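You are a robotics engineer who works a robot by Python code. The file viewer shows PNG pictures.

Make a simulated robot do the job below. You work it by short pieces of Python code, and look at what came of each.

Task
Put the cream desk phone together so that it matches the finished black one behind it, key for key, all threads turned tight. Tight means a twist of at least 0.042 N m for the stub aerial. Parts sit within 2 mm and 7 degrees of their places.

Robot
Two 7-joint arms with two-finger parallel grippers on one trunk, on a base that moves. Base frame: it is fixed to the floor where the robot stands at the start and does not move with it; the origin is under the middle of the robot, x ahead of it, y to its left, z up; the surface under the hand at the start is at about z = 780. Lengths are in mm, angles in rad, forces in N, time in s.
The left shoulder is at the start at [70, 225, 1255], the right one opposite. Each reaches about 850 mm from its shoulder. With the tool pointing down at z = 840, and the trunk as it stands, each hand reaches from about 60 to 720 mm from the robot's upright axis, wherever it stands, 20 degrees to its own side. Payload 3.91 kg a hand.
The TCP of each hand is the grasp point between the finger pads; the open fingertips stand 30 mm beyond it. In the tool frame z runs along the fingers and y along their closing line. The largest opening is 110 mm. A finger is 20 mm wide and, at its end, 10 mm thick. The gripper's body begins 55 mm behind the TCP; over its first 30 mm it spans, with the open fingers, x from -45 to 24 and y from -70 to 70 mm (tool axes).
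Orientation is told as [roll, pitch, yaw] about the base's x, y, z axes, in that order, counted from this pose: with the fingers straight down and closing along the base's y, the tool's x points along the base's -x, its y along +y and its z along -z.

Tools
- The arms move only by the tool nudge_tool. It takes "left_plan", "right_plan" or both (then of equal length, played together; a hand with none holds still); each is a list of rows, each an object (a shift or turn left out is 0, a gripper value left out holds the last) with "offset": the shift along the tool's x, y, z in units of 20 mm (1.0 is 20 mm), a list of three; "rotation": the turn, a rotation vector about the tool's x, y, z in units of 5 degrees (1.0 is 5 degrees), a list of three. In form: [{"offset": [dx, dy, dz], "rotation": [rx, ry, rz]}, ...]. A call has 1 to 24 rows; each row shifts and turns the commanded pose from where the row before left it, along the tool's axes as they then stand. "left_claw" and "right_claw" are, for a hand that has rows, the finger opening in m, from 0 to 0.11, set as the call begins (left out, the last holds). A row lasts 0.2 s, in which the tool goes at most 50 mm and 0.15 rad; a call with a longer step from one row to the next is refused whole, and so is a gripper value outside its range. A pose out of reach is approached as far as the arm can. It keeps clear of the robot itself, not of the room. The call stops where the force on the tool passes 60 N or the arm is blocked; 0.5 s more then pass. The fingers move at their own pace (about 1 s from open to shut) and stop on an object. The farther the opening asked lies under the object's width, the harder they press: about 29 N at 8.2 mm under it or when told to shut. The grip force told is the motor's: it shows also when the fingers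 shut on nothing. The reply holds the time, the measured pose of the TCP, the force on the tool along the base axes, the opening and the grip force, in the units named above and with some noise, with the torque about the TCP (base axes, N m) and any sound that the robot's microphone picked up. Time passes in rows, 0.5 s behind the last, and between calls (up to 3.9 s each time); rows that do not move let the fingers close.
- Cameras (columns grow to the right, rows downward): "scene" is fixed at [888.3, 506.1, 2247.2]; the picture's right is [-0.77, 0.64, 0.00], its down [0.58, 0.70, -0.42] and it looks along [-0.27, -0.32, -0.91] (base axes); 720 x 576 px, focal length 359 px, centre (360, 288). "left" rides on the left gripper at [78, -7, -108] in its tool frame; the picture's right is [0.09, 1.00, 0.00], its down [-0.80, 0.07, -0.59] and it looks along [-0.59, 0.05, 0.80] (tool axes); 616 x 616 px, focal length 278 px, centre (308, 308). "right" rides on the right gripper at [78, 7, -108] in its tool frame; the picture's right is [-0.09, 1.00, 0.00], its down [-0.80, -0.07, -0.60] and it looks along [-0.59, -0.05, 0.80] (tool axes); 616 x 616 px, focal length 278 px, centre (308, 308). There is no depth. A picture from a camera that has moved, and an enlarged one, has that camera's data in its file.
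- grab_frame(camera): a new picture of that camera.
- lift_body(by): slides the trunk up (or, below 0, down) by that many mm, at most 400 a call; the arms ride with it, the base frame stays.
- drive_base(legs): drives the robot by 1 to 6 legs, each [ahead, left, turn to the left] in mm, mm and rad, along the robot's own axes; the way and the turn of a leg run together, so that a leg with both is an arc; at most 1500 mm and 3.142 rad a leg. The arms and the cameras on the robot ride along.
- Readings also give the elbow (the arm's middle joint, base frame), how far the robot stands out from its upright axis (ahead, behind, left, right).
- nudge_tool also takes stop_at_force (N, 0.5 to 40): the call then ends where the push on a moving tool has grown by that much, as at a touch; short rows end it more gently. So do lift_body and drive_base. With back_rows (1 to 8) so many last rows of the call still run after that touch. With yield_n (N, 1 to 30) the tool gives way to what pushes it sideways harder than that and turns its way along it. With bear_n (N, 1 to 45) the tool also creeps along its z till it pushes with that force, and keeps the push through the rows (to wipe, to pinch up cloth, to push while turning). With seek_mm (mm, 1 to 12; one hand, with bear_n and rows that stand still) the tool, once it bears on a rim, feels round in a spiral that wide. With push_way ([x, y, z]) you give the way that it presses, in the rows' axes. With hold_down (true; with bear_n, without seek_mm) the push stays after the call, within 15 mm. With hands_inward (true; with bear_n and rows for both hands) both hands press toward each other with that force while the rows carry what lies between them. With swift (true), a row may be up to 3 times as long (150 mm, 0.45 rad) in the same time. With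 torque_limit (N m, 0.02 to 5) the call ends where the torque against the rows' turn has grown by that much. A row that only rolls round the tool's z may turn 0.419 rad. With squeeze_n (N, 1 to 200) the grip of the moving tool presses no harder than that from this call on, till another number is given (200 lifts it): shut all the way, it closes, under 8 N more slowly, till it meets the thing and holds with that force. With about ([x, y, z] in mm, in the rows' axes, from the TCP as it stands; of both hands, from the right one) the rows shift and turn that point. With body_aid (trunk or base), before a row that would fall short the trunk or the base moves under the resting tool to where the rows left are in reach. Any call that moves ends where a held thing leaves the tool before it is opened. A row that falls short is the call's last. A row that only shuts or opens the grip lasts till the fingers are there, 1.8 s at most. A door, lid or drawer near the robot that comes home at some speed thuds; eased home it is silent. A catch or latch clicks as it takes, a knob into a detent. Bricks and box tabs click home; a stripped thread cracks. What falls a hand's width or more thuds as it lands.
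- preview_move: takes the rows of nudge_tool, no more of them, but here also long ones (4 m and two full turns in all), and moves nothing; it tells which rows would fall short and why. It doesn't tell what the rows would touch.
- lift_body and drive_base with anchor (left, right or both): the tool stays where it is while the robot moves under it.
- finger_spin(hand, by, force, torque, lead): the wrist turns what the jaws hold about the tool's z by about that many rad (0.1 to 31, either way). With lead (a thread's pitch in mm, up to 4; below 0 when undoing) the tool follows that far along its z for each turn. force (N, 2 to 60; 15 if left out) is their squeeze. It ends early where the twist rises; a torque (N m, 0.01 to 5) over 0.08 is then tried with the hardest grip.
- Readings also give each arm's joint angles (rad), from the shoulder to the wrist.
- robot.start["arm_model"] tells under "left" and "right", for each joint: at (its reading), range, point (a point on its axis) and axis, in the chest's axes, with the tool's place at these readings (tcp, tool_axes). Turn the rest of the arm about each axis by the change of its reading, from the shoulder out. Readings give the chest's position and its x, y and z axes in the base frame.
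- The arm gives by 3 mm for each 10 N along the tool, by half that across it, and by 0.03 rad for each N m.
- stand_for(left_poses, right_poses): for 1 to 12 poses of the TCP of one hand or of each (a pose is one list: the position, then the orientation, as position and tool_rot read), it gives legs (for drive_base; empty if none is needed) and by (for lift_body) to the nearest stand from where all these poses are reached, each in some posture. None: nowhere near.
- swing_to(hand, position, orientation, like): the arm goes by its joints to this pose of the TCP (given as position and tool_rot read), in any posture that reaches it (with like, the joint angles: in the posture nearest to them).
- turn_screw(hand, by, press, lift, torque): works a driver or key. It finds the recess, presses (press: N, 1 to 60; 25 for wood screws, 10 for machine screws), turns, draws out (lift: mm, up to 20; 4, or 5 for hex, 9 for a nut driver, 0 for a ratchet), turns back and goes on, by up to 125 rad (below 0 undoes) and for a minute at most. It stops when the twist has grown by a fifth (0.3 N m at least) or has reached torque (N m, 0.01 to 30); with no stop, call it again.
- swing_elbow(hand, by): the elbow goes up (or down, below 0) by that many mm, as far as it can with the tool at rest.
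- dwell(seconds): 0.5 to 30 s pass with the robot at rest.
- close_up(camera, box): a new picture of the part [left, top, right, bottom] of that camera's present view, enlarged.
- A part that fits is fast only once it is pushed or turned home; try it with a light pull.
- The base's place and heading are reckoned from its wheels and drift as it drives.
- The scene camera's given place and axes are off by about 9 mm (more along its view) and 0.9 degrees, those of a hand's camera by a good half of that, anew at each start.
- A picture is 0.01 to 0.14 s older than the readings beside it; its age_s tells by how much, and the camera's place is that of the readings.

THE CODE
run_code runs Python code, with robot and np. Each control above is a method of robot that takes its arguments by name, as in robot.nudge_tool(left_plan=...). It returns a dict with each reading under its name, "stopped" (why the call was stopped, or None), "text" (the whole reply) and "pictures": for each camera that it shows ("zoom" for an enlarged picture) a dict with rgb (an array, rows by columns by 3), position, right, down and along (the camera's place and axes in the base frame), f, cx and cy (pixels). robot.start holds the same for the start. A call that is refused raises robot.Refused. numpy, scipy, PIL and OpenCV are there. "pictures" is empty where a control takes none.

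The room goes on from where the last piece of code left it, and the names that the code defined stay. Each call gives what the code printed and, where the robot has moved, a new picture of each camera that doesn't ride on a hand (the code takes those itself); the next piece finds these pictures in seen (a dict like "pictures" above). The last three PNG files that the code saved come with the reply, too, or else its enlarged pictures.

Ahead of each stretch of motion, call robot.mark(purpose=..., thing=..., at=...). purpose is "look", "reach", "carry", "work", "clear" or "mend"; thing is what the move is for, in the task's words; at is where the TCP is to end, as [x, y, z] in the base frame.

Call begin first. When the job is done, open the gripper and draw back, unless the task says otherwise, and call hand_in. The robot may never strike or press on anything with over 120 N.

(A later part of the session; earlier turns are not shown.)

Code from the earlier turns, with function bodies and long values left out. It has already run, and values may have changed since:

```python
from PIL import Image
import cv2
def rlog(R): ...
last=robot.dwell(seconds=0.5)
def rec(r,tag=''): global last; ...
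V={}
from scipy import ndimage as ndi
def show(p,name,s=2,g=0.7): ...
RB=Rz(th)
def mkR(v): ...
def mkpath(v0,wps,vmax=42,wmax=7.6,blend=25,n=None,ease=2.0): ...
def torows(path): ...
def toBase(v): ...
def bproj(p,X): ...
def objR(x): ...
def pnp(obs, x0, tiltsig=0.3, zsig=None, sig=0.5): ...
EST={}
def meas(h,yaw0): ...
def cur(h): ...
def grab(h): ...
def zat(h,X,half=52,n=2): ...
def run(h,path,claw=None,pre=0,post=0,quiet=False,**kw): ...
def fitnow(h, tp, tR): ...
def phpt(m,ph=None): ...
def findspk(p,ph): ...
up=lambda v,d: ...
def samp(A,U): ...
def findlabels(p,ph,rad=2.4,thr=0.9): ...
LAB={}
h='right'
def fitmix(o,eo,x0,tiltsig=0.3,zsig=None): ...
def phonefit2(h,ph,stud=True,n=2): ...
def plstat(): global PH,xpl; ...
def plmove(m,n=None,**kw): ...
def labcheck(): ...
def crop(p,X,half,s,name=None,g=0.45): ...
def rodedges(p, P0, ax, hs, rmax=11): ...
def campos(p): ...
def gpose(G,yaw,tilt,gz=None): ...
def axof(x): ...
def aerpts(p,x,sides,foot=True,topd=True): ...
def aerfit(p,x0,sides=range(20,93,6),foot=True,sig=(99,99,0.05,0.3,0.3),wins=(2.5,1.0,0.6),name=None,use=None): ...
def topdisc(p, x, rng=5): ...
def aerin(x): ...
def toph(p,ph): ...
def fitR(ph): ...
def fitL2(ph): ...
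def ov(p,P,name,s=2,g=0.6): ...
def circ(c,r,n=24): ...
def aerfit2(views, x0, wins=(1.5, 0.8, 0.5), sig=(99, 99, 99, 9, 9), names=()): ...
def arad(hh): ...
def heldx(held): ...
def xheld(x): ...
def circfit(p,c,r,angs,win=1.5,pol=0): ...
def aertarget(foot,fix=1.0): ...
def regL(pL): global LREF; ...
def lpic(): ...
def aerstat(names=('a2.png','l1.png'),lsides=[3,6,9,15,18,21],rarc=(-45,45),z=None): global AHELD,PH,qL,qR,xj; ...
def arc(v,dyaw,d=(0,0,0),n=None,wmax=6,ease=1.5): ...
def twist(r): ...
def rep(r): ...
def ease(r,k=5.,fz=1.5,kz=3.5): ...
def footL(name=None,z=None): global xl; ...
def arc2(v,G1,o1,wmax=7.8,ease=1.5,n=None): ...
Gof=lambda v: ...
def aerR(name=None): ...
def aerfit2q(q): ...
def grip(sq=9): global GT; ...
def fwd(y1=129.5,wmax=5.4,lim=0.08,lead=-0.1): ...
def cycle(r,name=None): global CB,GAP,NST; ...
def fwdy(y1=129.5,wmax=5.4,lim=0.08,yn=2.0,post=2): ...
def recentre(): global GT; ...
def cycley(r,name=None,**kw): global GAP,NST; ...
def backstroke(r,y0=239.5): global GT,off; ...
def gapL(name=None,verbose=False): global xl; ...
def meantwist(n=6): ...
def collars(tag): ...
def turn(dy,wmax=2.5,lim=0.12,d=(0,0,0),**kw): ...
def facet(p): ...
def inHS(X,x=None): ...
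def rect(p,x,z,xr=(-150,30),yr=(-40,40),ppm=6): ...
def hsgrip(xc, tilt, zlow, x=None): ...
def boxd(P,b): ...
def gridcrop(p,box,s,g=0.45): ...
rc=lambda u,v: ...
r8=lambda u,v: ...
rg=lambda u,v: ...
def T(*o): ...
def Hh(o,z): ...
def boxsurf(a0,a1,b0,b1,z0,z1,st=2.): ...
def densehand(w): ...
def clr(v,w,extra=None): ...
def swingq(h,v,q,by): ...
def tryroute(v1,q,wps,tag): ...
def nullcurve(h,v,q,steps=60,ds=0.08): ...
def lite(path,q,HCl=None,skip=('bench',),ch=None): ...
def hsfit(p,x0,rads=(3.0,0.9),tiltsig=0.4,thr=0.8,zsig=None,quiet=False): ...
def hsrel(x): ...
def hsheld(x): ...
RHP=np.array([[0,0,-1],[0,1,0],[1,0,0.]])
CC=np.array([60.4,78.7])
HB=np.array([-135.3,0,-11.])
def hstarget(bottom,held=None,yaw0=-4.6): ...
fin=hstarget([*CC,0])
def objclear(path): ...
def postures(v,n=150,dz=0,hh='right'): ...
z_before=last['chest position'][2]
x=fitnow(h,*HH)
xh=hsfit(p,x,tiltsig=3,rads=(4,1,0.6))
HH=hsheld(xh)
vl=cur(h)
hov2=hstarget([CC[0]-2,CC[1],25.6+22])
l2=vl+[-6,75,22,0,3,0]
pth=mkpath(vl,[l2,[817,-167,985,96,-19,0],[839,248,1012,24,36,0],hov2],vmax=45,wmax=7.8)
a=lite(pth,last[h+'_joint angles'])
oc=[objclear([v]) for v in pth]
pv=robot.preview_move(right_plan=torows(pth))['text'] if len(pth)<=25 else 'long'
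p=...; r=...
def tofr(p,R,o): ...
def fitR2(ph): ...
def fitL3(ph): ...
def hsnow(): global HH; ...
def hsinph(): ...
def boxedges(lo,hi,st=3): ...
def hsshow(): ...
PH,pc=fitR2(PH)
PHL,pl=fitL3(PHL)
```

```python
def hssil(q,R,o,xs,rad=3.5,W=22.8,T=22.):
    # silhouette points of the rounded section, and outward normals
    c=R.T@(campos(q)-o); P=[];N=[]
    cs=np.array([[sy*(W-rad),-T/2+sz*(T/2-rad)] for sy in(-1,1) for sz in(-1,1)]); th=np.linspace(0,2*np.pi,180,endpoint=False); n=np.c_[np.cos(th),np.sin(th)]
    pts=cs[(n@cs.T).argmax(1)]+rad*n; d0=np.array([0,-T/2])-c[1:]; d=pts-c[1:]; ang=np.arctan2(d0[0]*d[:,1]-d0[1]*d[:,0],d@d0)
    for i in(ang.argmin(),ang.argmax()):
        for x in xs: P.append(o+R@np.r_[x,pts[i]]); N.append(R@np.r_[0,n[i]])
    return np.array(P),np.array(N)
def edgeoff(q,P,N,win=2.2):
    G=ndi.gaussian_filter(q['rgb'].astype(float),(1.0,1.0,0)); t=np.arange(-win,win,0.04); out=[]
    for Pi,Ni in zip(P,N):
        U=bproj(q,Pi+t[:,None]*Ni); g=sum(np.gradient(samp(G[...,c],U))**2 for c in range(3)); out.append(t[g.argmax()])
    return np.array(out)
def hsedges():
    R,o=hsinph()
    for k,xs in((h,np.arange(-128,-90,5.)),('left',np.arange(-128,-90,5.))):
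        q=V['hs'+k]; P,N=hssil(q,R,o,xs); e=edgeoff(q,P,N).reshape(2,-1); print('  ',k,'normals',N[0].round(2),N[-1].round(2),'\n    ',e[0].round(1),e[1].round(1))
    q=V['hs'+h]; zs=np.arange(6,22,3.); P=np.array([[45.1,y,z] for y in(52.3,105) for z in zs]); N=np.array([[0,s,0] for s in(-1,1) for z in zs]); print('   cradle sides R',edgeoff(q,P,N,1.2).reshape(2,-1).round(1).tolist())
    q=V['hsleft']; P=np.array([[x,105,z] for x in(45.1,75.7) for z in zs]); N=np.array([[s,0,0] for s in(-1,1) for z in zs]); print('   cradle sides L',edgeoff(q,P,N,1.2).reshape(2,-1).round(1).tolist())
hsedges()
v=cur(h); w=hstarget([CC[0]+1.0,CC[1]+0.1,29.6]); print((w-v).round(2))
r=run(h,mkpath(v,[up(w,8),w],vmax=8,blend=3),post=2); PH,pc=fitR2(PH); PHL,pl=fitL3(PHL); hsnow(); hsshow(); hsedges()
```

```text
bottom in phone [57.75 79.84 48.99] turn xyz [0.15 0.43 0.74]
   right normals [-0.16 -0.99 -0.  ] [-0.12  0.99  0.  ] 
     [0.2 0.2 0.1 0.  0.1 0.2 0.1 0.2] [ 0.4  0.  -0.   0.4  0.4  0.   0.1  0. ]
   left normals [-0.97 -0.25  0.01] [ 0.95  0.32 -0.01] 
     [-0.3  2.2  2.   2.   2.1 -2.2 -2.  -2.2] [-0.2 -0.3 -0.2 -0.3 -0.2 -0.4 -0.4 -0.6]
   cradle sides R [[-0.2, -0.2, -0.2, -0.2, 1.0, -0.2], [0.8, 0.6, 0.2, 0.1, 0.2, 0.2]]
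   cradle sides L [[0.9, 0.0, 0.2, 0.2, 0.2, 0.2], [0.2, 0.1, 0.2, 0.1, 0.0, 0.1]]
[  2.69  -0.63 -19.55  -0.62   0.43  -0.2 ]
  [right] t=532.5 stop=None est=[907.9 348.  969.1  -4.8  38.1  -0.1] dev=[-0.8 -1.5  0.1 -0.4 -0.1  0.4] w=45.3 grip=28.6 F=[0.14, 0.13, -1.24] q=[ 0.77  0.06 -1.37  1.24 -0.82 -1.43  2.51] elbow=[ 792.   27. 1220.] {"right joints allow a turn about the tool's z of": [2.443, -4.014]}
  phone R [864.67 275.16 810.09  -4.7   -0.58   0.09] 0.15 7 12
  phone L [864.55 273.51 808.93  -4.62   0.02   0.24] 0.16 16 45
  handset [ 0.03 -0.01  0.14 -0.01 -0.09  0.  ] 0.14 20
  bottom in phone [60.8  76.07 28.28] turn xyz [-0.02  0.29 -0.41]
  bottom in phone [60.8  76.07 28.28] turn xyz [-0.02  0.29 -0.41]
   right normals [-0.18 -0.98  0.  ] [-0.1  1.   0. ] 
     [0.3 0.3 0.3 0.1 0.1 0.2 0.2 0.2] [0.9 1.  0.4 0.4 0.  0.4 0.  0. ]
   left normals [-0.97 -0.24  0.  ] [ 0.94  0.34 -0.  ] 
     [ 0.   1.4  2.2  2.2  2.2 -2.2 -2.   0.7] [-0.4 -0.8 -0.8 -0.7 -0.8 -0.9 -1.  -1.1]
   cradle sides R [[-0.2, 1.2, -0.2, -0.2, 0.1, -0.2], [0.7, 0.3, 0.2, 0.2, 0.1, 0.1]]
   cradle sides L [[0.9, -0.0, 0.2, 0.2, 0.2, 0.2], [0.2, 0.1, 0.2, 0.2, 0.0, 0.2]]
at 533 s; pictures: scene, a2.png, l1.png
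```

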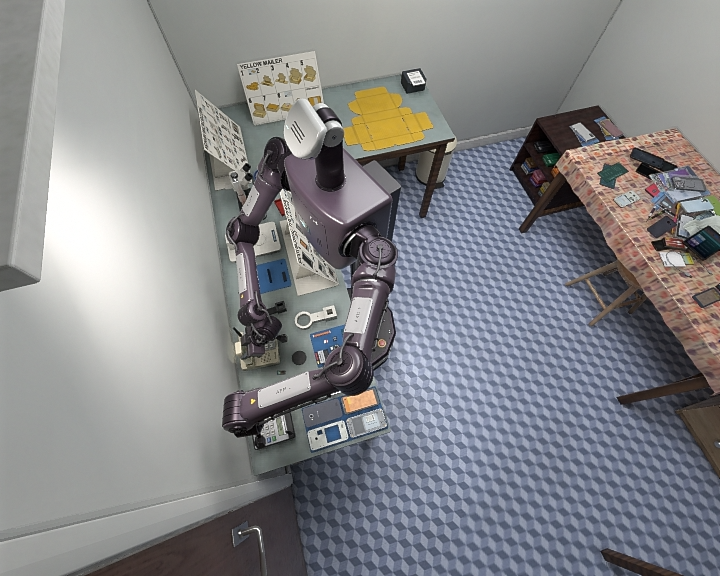

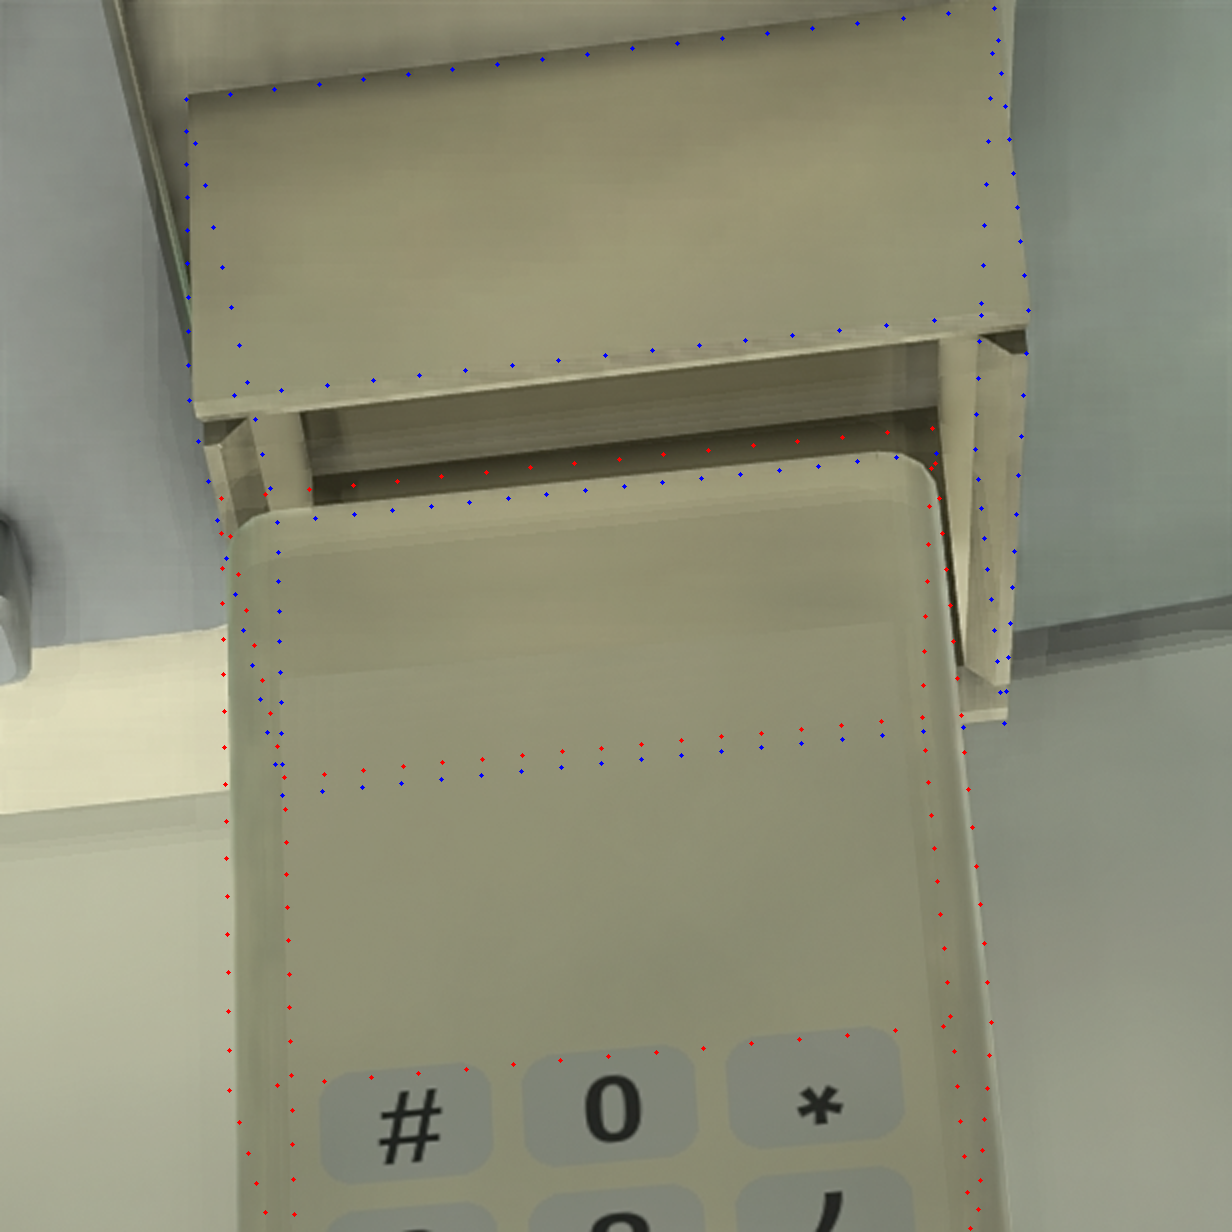

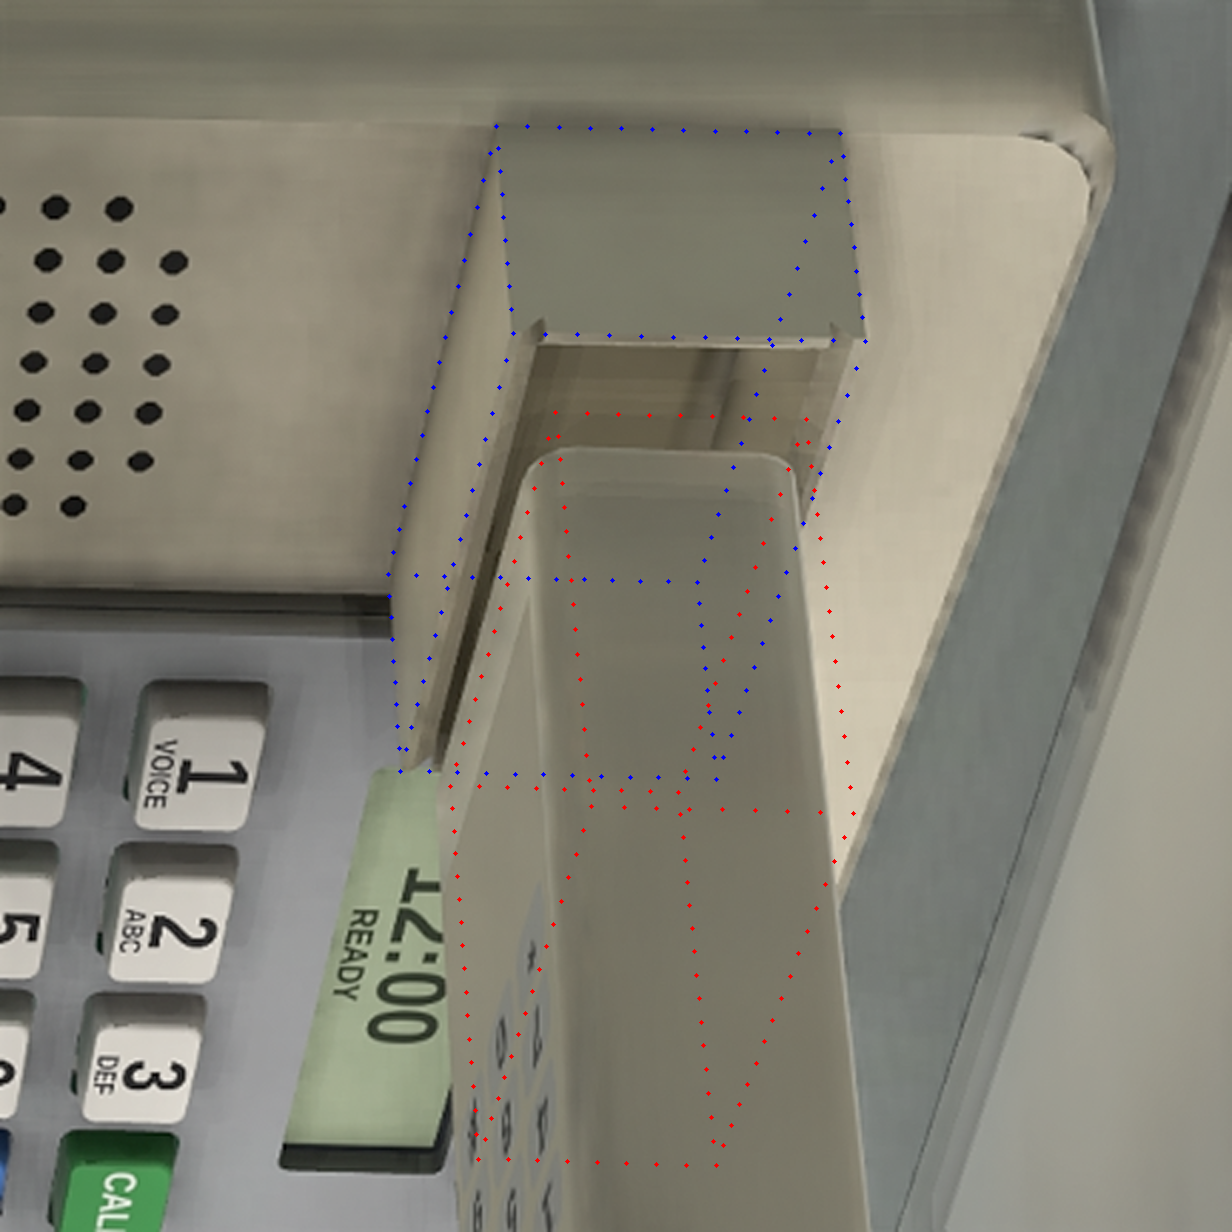

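```python
CT=np.array([61.3,78.85])
def hsmove(b,n=None,vmax=4,**kw):
    v=cur(h); R,o=hsinph(); w=v.copy(); w[:3]+=objR(PH)@(np.array(b,float)-(o+R@HB)); print('  move',(w-v)[:3].round(2)); return run(h,mkpath(v,[w],vmax=vmax,n=n),post=2,**kw)
def hsstat():
    global PH,PHL
    PH,pc=fitR2(PH); PHL,pl=fitL3(PHL); hsnow(); hsshow(); hsedges()
r=hsmove([*CT,27.3],n=3); hsstat()
```

```text
bottom in phone [60.8  76.07 28.28] turn xyz [-0.02  0.29 -0.41]
  move [ 0.74  2.73 -0.97]
  [right] t=533.6 stop=None est=[908.4 350.5 968.3  -4.8  38.1  -0. ] dev=[-1.7 -1.1  1.3 -0.3 -0.1  0.2] w=45.3 grip=28.8 F=[0.12, -0.1, -1.09] q=[ 0.78  0.05 -1.38  1.23 -0.81 -1.42  2.5 ] elbow=[ 793.   31. 1221.] {"right joints allow a turn about the tool's z of": [2.443, -3.84]}
  phone R [864.07 274.15 809.72  -4.68  -0.6    0.15] 0.17 6 12
  phone L [864.55 273.54 809.04  -4.61   0.02   0.24] 0.16 16 45
  handset [-0.06  0.01 -0.16  0.01  0.07 -0.02] 0.14 20
  bottom in phone [61.59 79.76 27.68] turn xyz [-0.06  0.39 -0.48]
  bottom in phone [61.59 79.76 27.68] turn xyz [-0.06  0.39 -0.48]
   right normals [-0.18 -0.98  0.  ] [-0.1  1.  -0. ] 
     [0.4 1.7 0.6 0.  0.1 0.2 0.2 0.2] [ 0.4  0.4  0.5  0.4  0.   0.4 -0.   0. ]
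   left normals [-0.97 -0.23  0.01] [ 0.94  0.33 -0.01] 
     [-0.3  1.4  2.2  2.2  2.  -2.1 -2.1 -2. ] [ 0.  -0.9 -0.9 -0.8 -0.9 -1.  -1.  -1.1]
   cradle sides R [[-0.1, -0.2, -0.2, -0.2, -0.2, -0.4], [0.8, 0.5, 0.2, 0.0, 0.1, 0.1]]
   cradle sides L [[0.9, 0.2, 0.2, 0.2, 0.2, 0.2], [0.2, 0.1, 0.2, 0.2, 0.0, 0.2]]
at 534 s; pictures: scene, a2.png, l1.png
```

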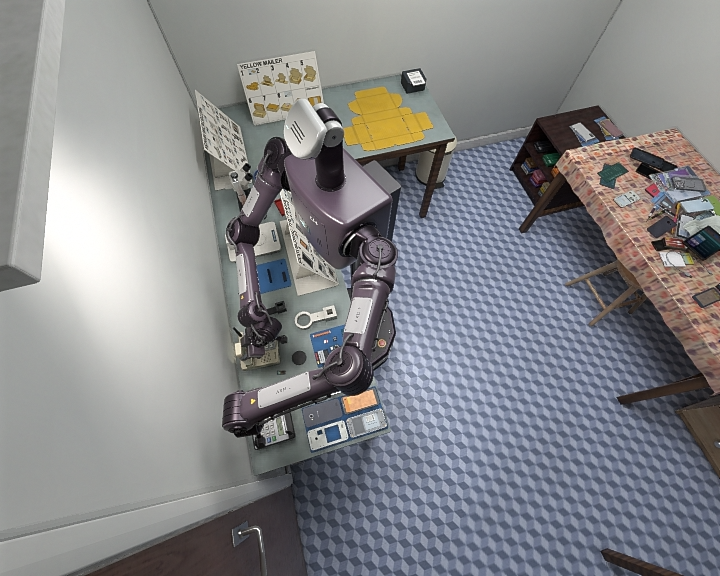

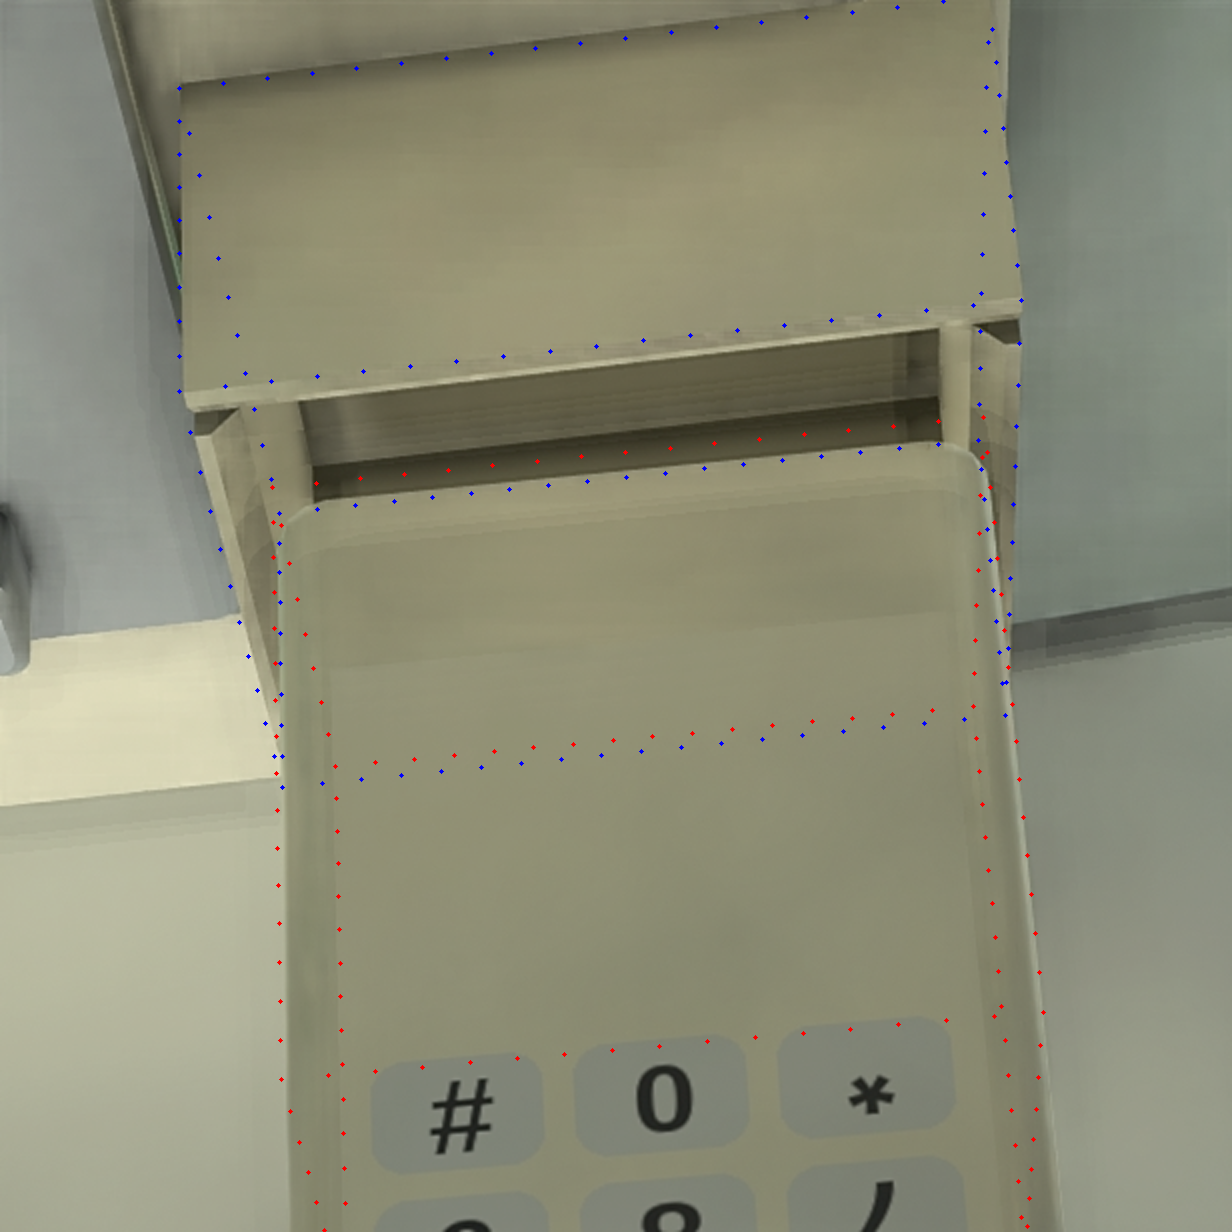

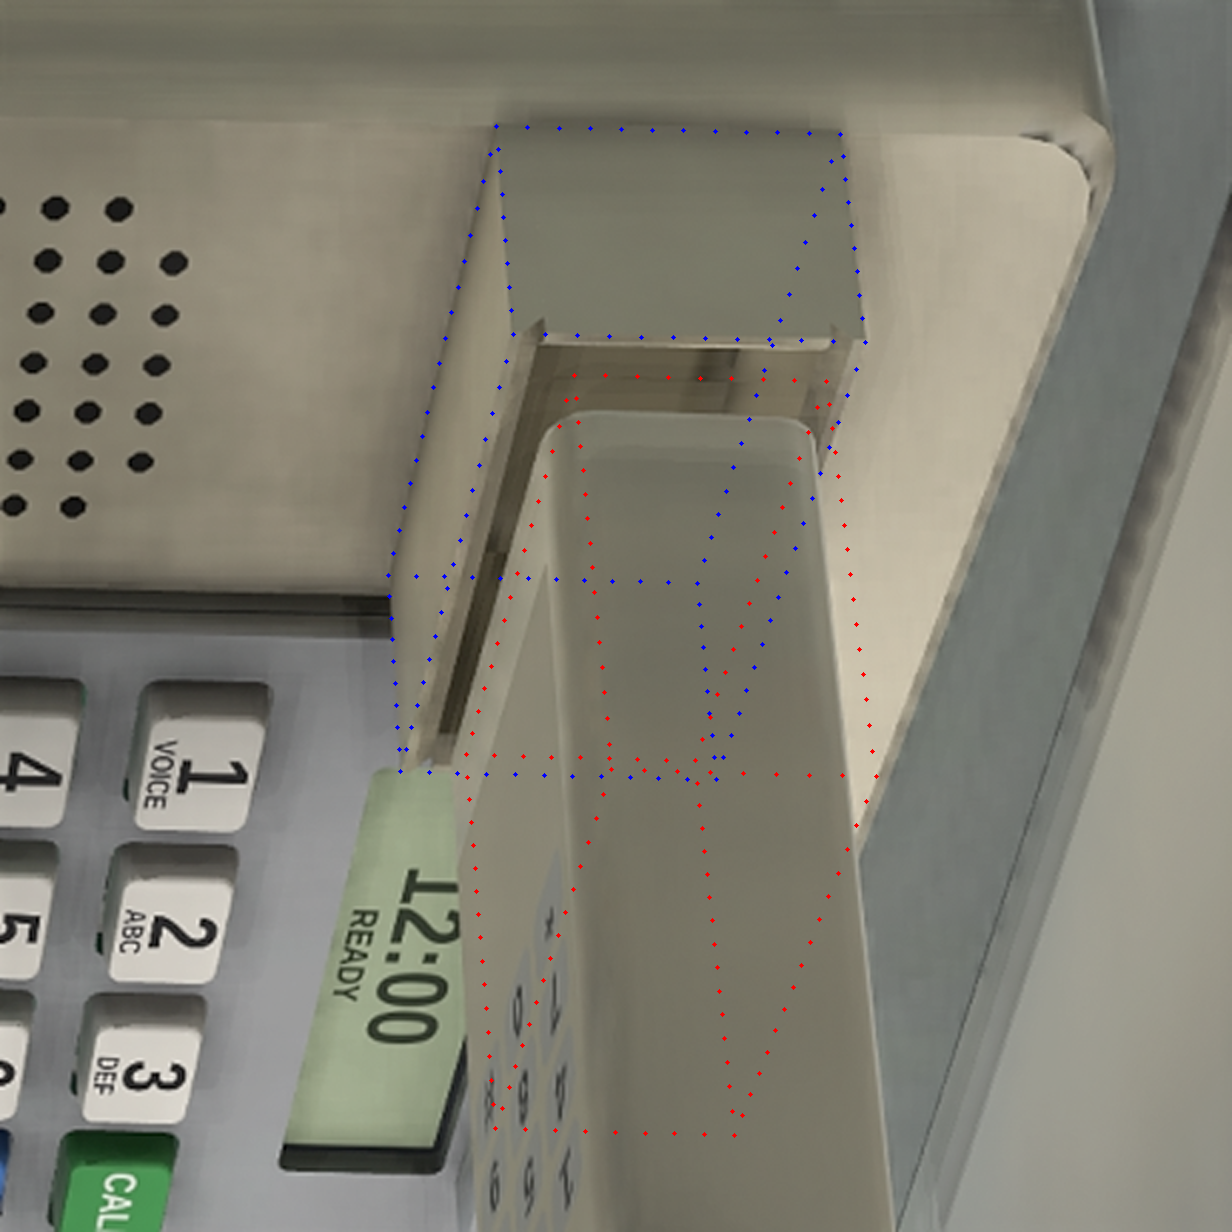

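```python
r=hsmove([61.5,79.3,15.0],vmax=2.5,stop_at_force=5); print(r[h+'_torque'],r.get('heard')); hsstat()
```

```text
bottom in phone [61.59 79.76 27.68] turn xyz [-0.06  0.39 -0.48]
  move [  0.01  -0.43 -12.69]
  [right] t=535.8 stop=None est=[908.2 350.1 955.8  -4.9  38.1  -0. ] dev=[-1.3 -0.3  1.  -0.2 -0.  -0.1] w=45.3 grip=28.4 F=[0.18, -1.14, -0.88] q=[ 0.79  0.04 -1.42  1.19 -0.77 -1.39  2.5 ] elbow=[ 793.   32. 1221.] {"right joints allow a turn about the tool's z of": [2.269, -3.491]}
[-0.11, 0.03, -0.01] None
  phone R [863.8  274.39 809.57  -4.79  -0.27   0.22] 0.14 6 20
  phone L [864.54 273.71 809.02  -4.6    0.01   0.25] 0.15 16 45
  handset [ 0.03  0.01  0.08  0.01 -0.03  0.  ] 0.11 20
  bottom in phone [61.35 79.14 15.6 ] turn xyz [-0.14  0.04 -0.4 ]
  bottom in phone [61.35 79.14 15.6 ] turn xyz [-0.14  0.04 -0.4 ]
   right normals [-0.18 -0.98  0.  ] [-0.13  0.99 -0.  ] 
     [0.3 0.2 0.3 1.4 0.3 0.1 0.2 0.1] [ 0.4  0.4  0.4  0.4 -0.   0.4  0.   0.4]
   left normals [-0.97 -0.24  0.  ] [ 0.94  0.34 -0.  ] 
     [ 2.   2.   2.   2.1  2.2 -2.1  2.2  0.1] [-0.4 -0.2 -0.2 -0.5 -0.5 -0.6 -0.5 -0.6]
   cradle sides R [[-0.2, -0.2, -0.2, 0.2, -0.3, -0.3], [0.8, 0.6, 0.2, 0.2, 0.2, 0.2]]
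   cradle sides L [[0.8, 0.2, 0.2, 0.2, 0.2, 0.2], [0.2, 0.1, 0.2, 0.2, 0.2, 0.2]]
at 536 s; pictures: scene, a2.png, l1.png
```

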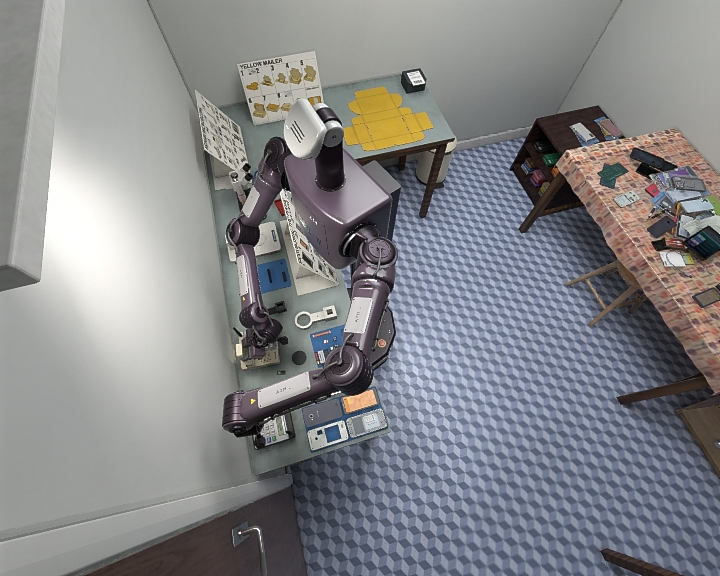

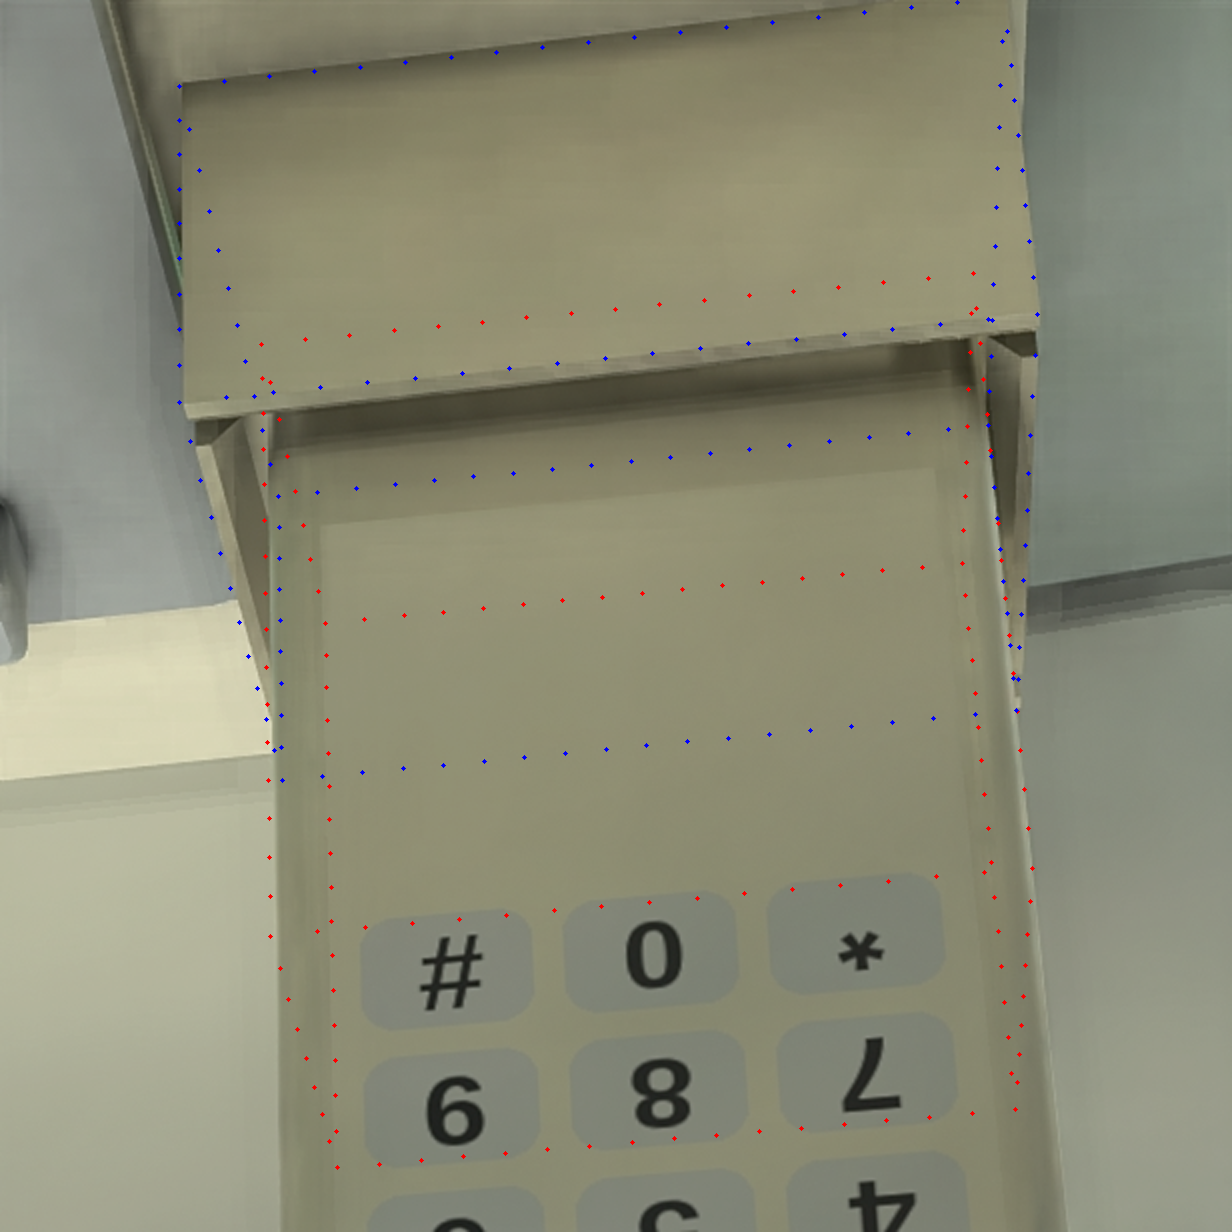

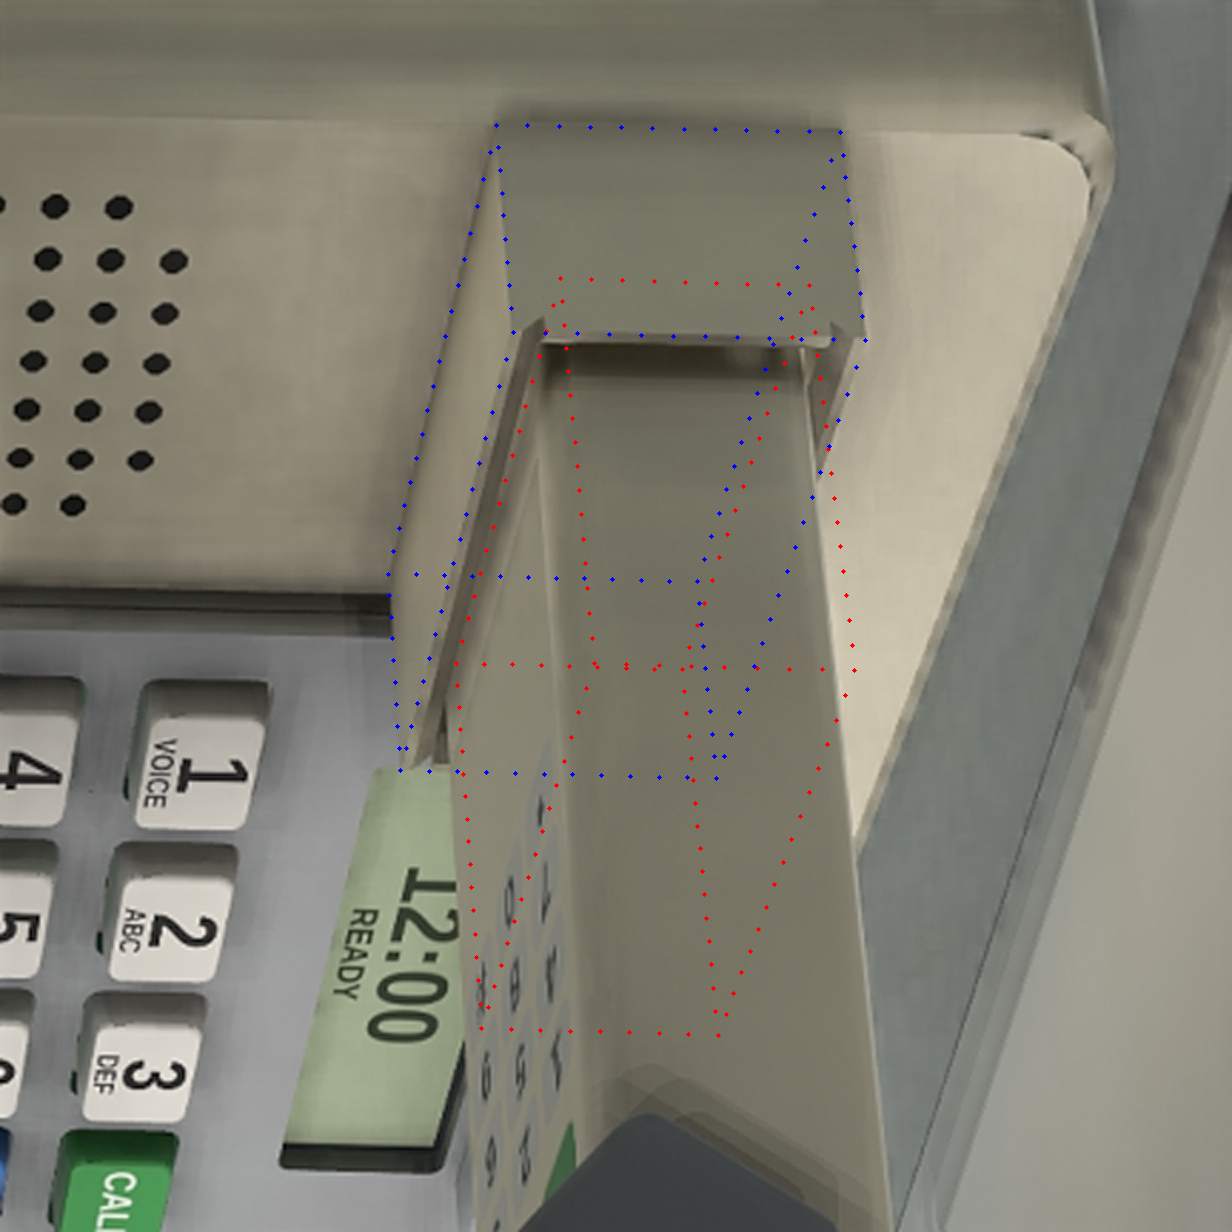

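```python
r=hsmove([61.4,78.8,-2.0],vmax=2.5,stop_at_force=7); print(r[h+'_torque'],r.get('heard')); hsstat()
```

```text
bottom in phone [61.35 79.14 15.6 ] turn xyz [-0.14  0.04 -0.4 ]
  move [  0.11  -0.29 -17.6 ]
  [right] t=538.4 stop=None est=[908.4 349.9 938.5  -4.9  38.1  -0.1] dev=[ 0.3  0.6  2.1  0.  -0.1 -0.2] w=45.3 grip=29.1 F=[-1.34, -1.65, -0.7] q=[ 0.8   0.02 -1.48  1.13 -0.72 -1.34  2.49] elbow=[ 792.   38. 1222.] {"right joints allow a turn about the tool's z of": [2.269, -3.142]}
[-0.14, 0.2, -0.04] None
  phone R [863.7  274.13 808.45  -4.7   -0.3    0.46] 0.16 8 31
  phone L [864.66 273.68 808.91  -4.61   0.04   0.24] 0.16 16 45
  handset [-0.    0.01  0.02  0.01 -0.01 -0.08] 0.14 20
  bottom in phone [61.61 78.98 -0.94] turn xyz [-0.42  0.07 -0.57]
  bottom in phone [61.61 78.98 -0.94] turn xyz [-0.42  0.07 -0.57]
   right normals [-0.18 -0.98  0.01] [-0.13  0.99 -0.01] 
     [0.4 1.1 1.8 0.3 0.4 0.3 1.4 0.1] [-0.3  1.3  0.   0.5  0.5  0.4  0.4  0. ]
   left normals [-0.97 -0.23  0.  ] [ 0.94  0.33 -0.  ] 
     [-0.1  1.1  2.1  0.6  1.8 -1.8  2.   0.4] [ 0.4  2.   1.1 -0.5  2.2 -0.2 -0.6 -0.6]
   cradle sides R [[-0.2, -0.2, -0.2, -0.1, -0.2, -0.2], [0.7, 0.4, 0.2, 0.2, 0.2, 0.3]]
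   cradle sides L [[0.8, 0.2, 0.1, 0.1, 0.1, 0.1], [0.3, 0.2, 0.0, 0.2, 0.1, 0.2]]
at 538 s; pictures: scene, a2.png, l1.png
```

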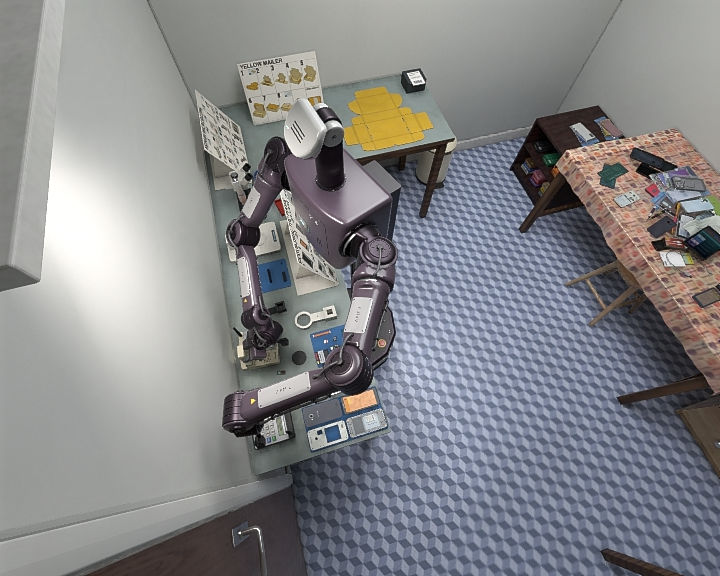

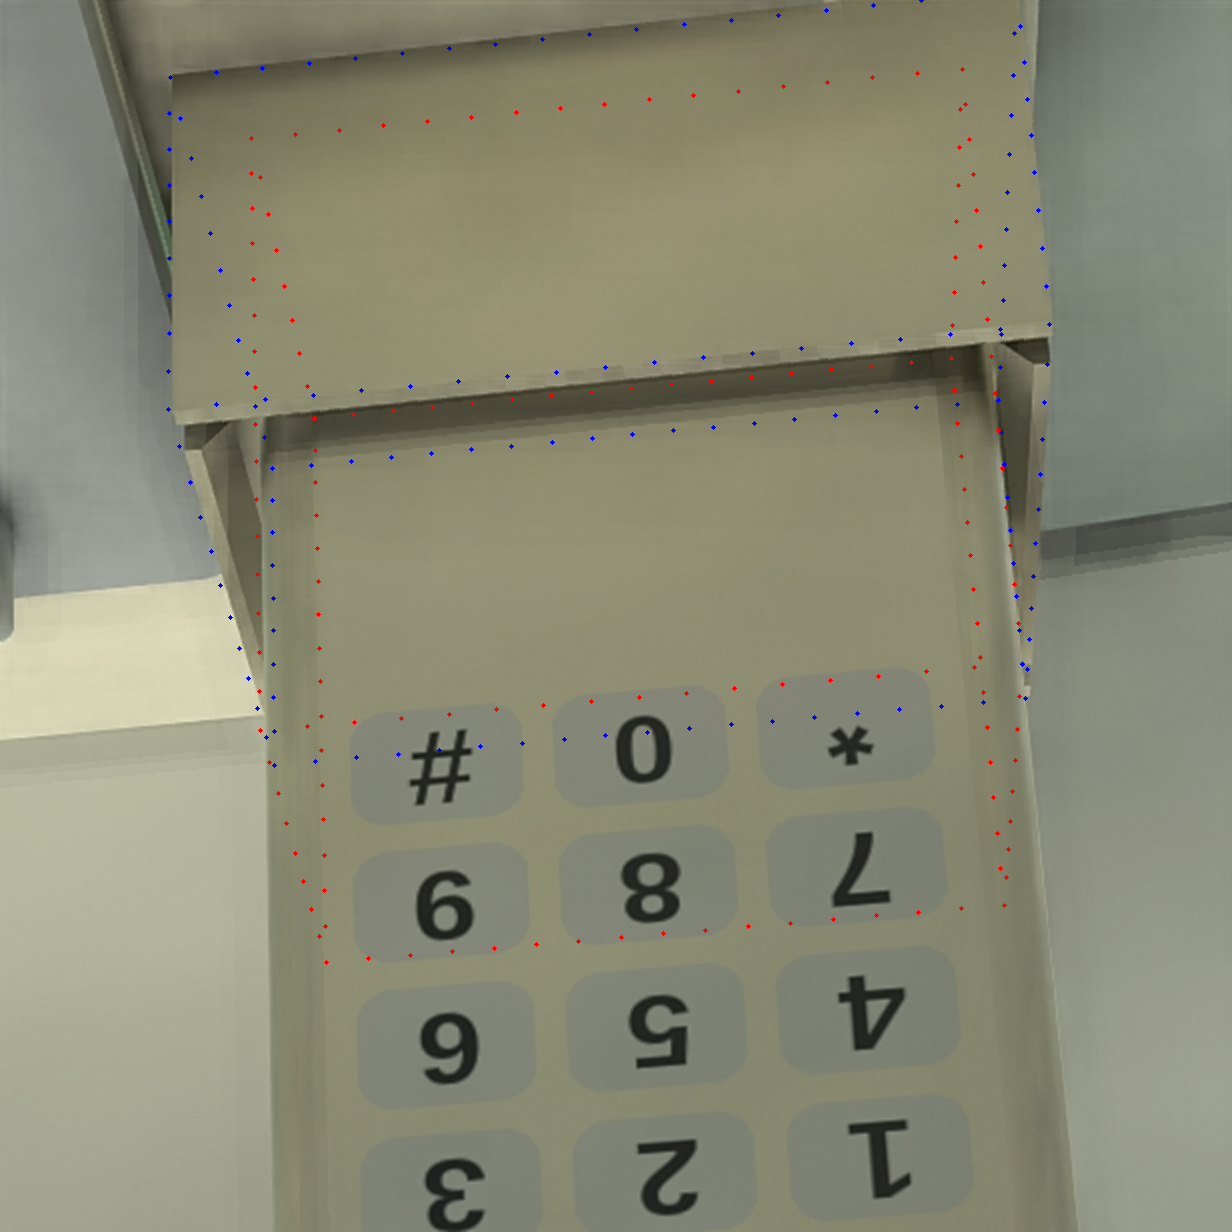

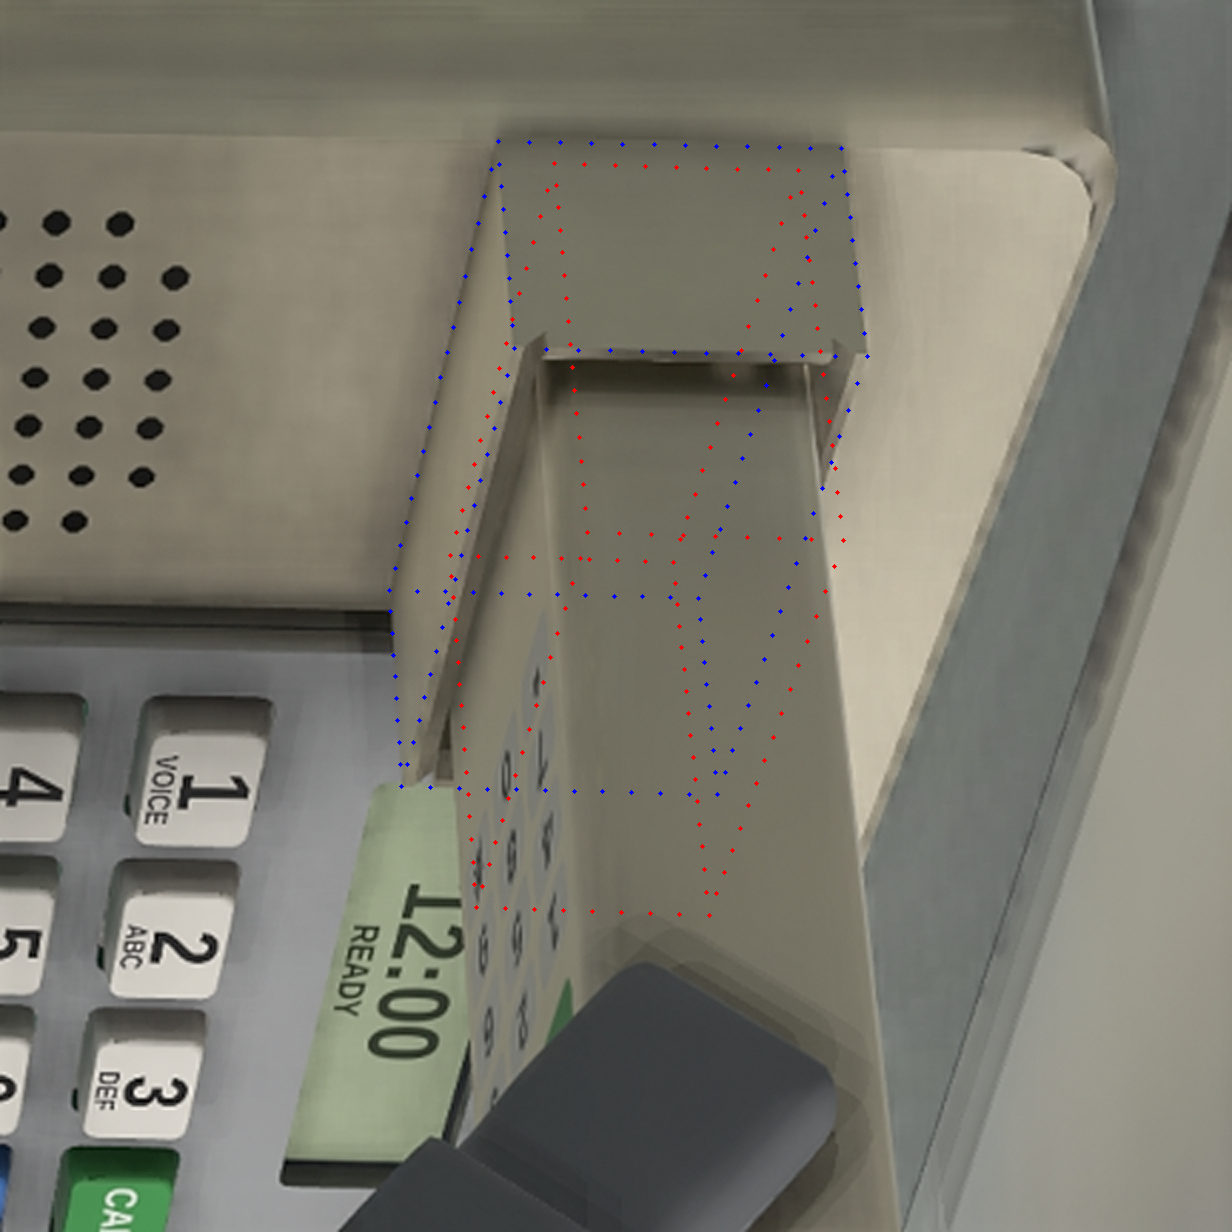

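```python
v=cur(h); w=v+[-0.25,-0.55,-5,0,0,0]; r=run(h,mkpath(v,[w],vmax=1.2),post=2,stop_at_force=7); print(r[h+'_torque'],r.get('heard')); PH,pc=fitR2(PH); hsnow(); R,o=hsinph()
```

```text
[right] t=540.0 stop=stopped in row 6 (right hand): the force on the tool changed by as much as was asked; the commanded pose now lies on the row's line, as far along as the tool got est=[908.8 349.9 938.9  -4.9  38.   -0.2] dev=[ 0.7  0.6  5.5 -0.  -0.1 -0.2] w=45.3 grip=29.0 F=[-1.7, -1.0, -0.2] q=[ 0.8   0.02 -1.48  1.13 -0.72 -1.34  2.49] elbow=[ 792.   38. 1222.] {"right joints allow a turn about the tool's z of": [2.269, -3.142], 'stopped in row 6 (right hand)': "the force on the tool changed by as much as was asked; the commanded pose now lies on the row's line, as far along as the tool got"}
[-0.12, 0.11, 0.03] None
  phone R [863.61 274.03 809.71  -4.84  -0.26   0.44] 0.19 8 31
  handset [ 0.02 -0.01  0.05 -0.01 -0.01  0.02] 0.14 20
  bottom in phone [61.64 78.95 -1.68] turn xyz [-0.54  0.13 -0.53]
at 540 s; pictures: scene, 2391_zoom.png, 2392_zoom.png, 2393_zoom.png
```

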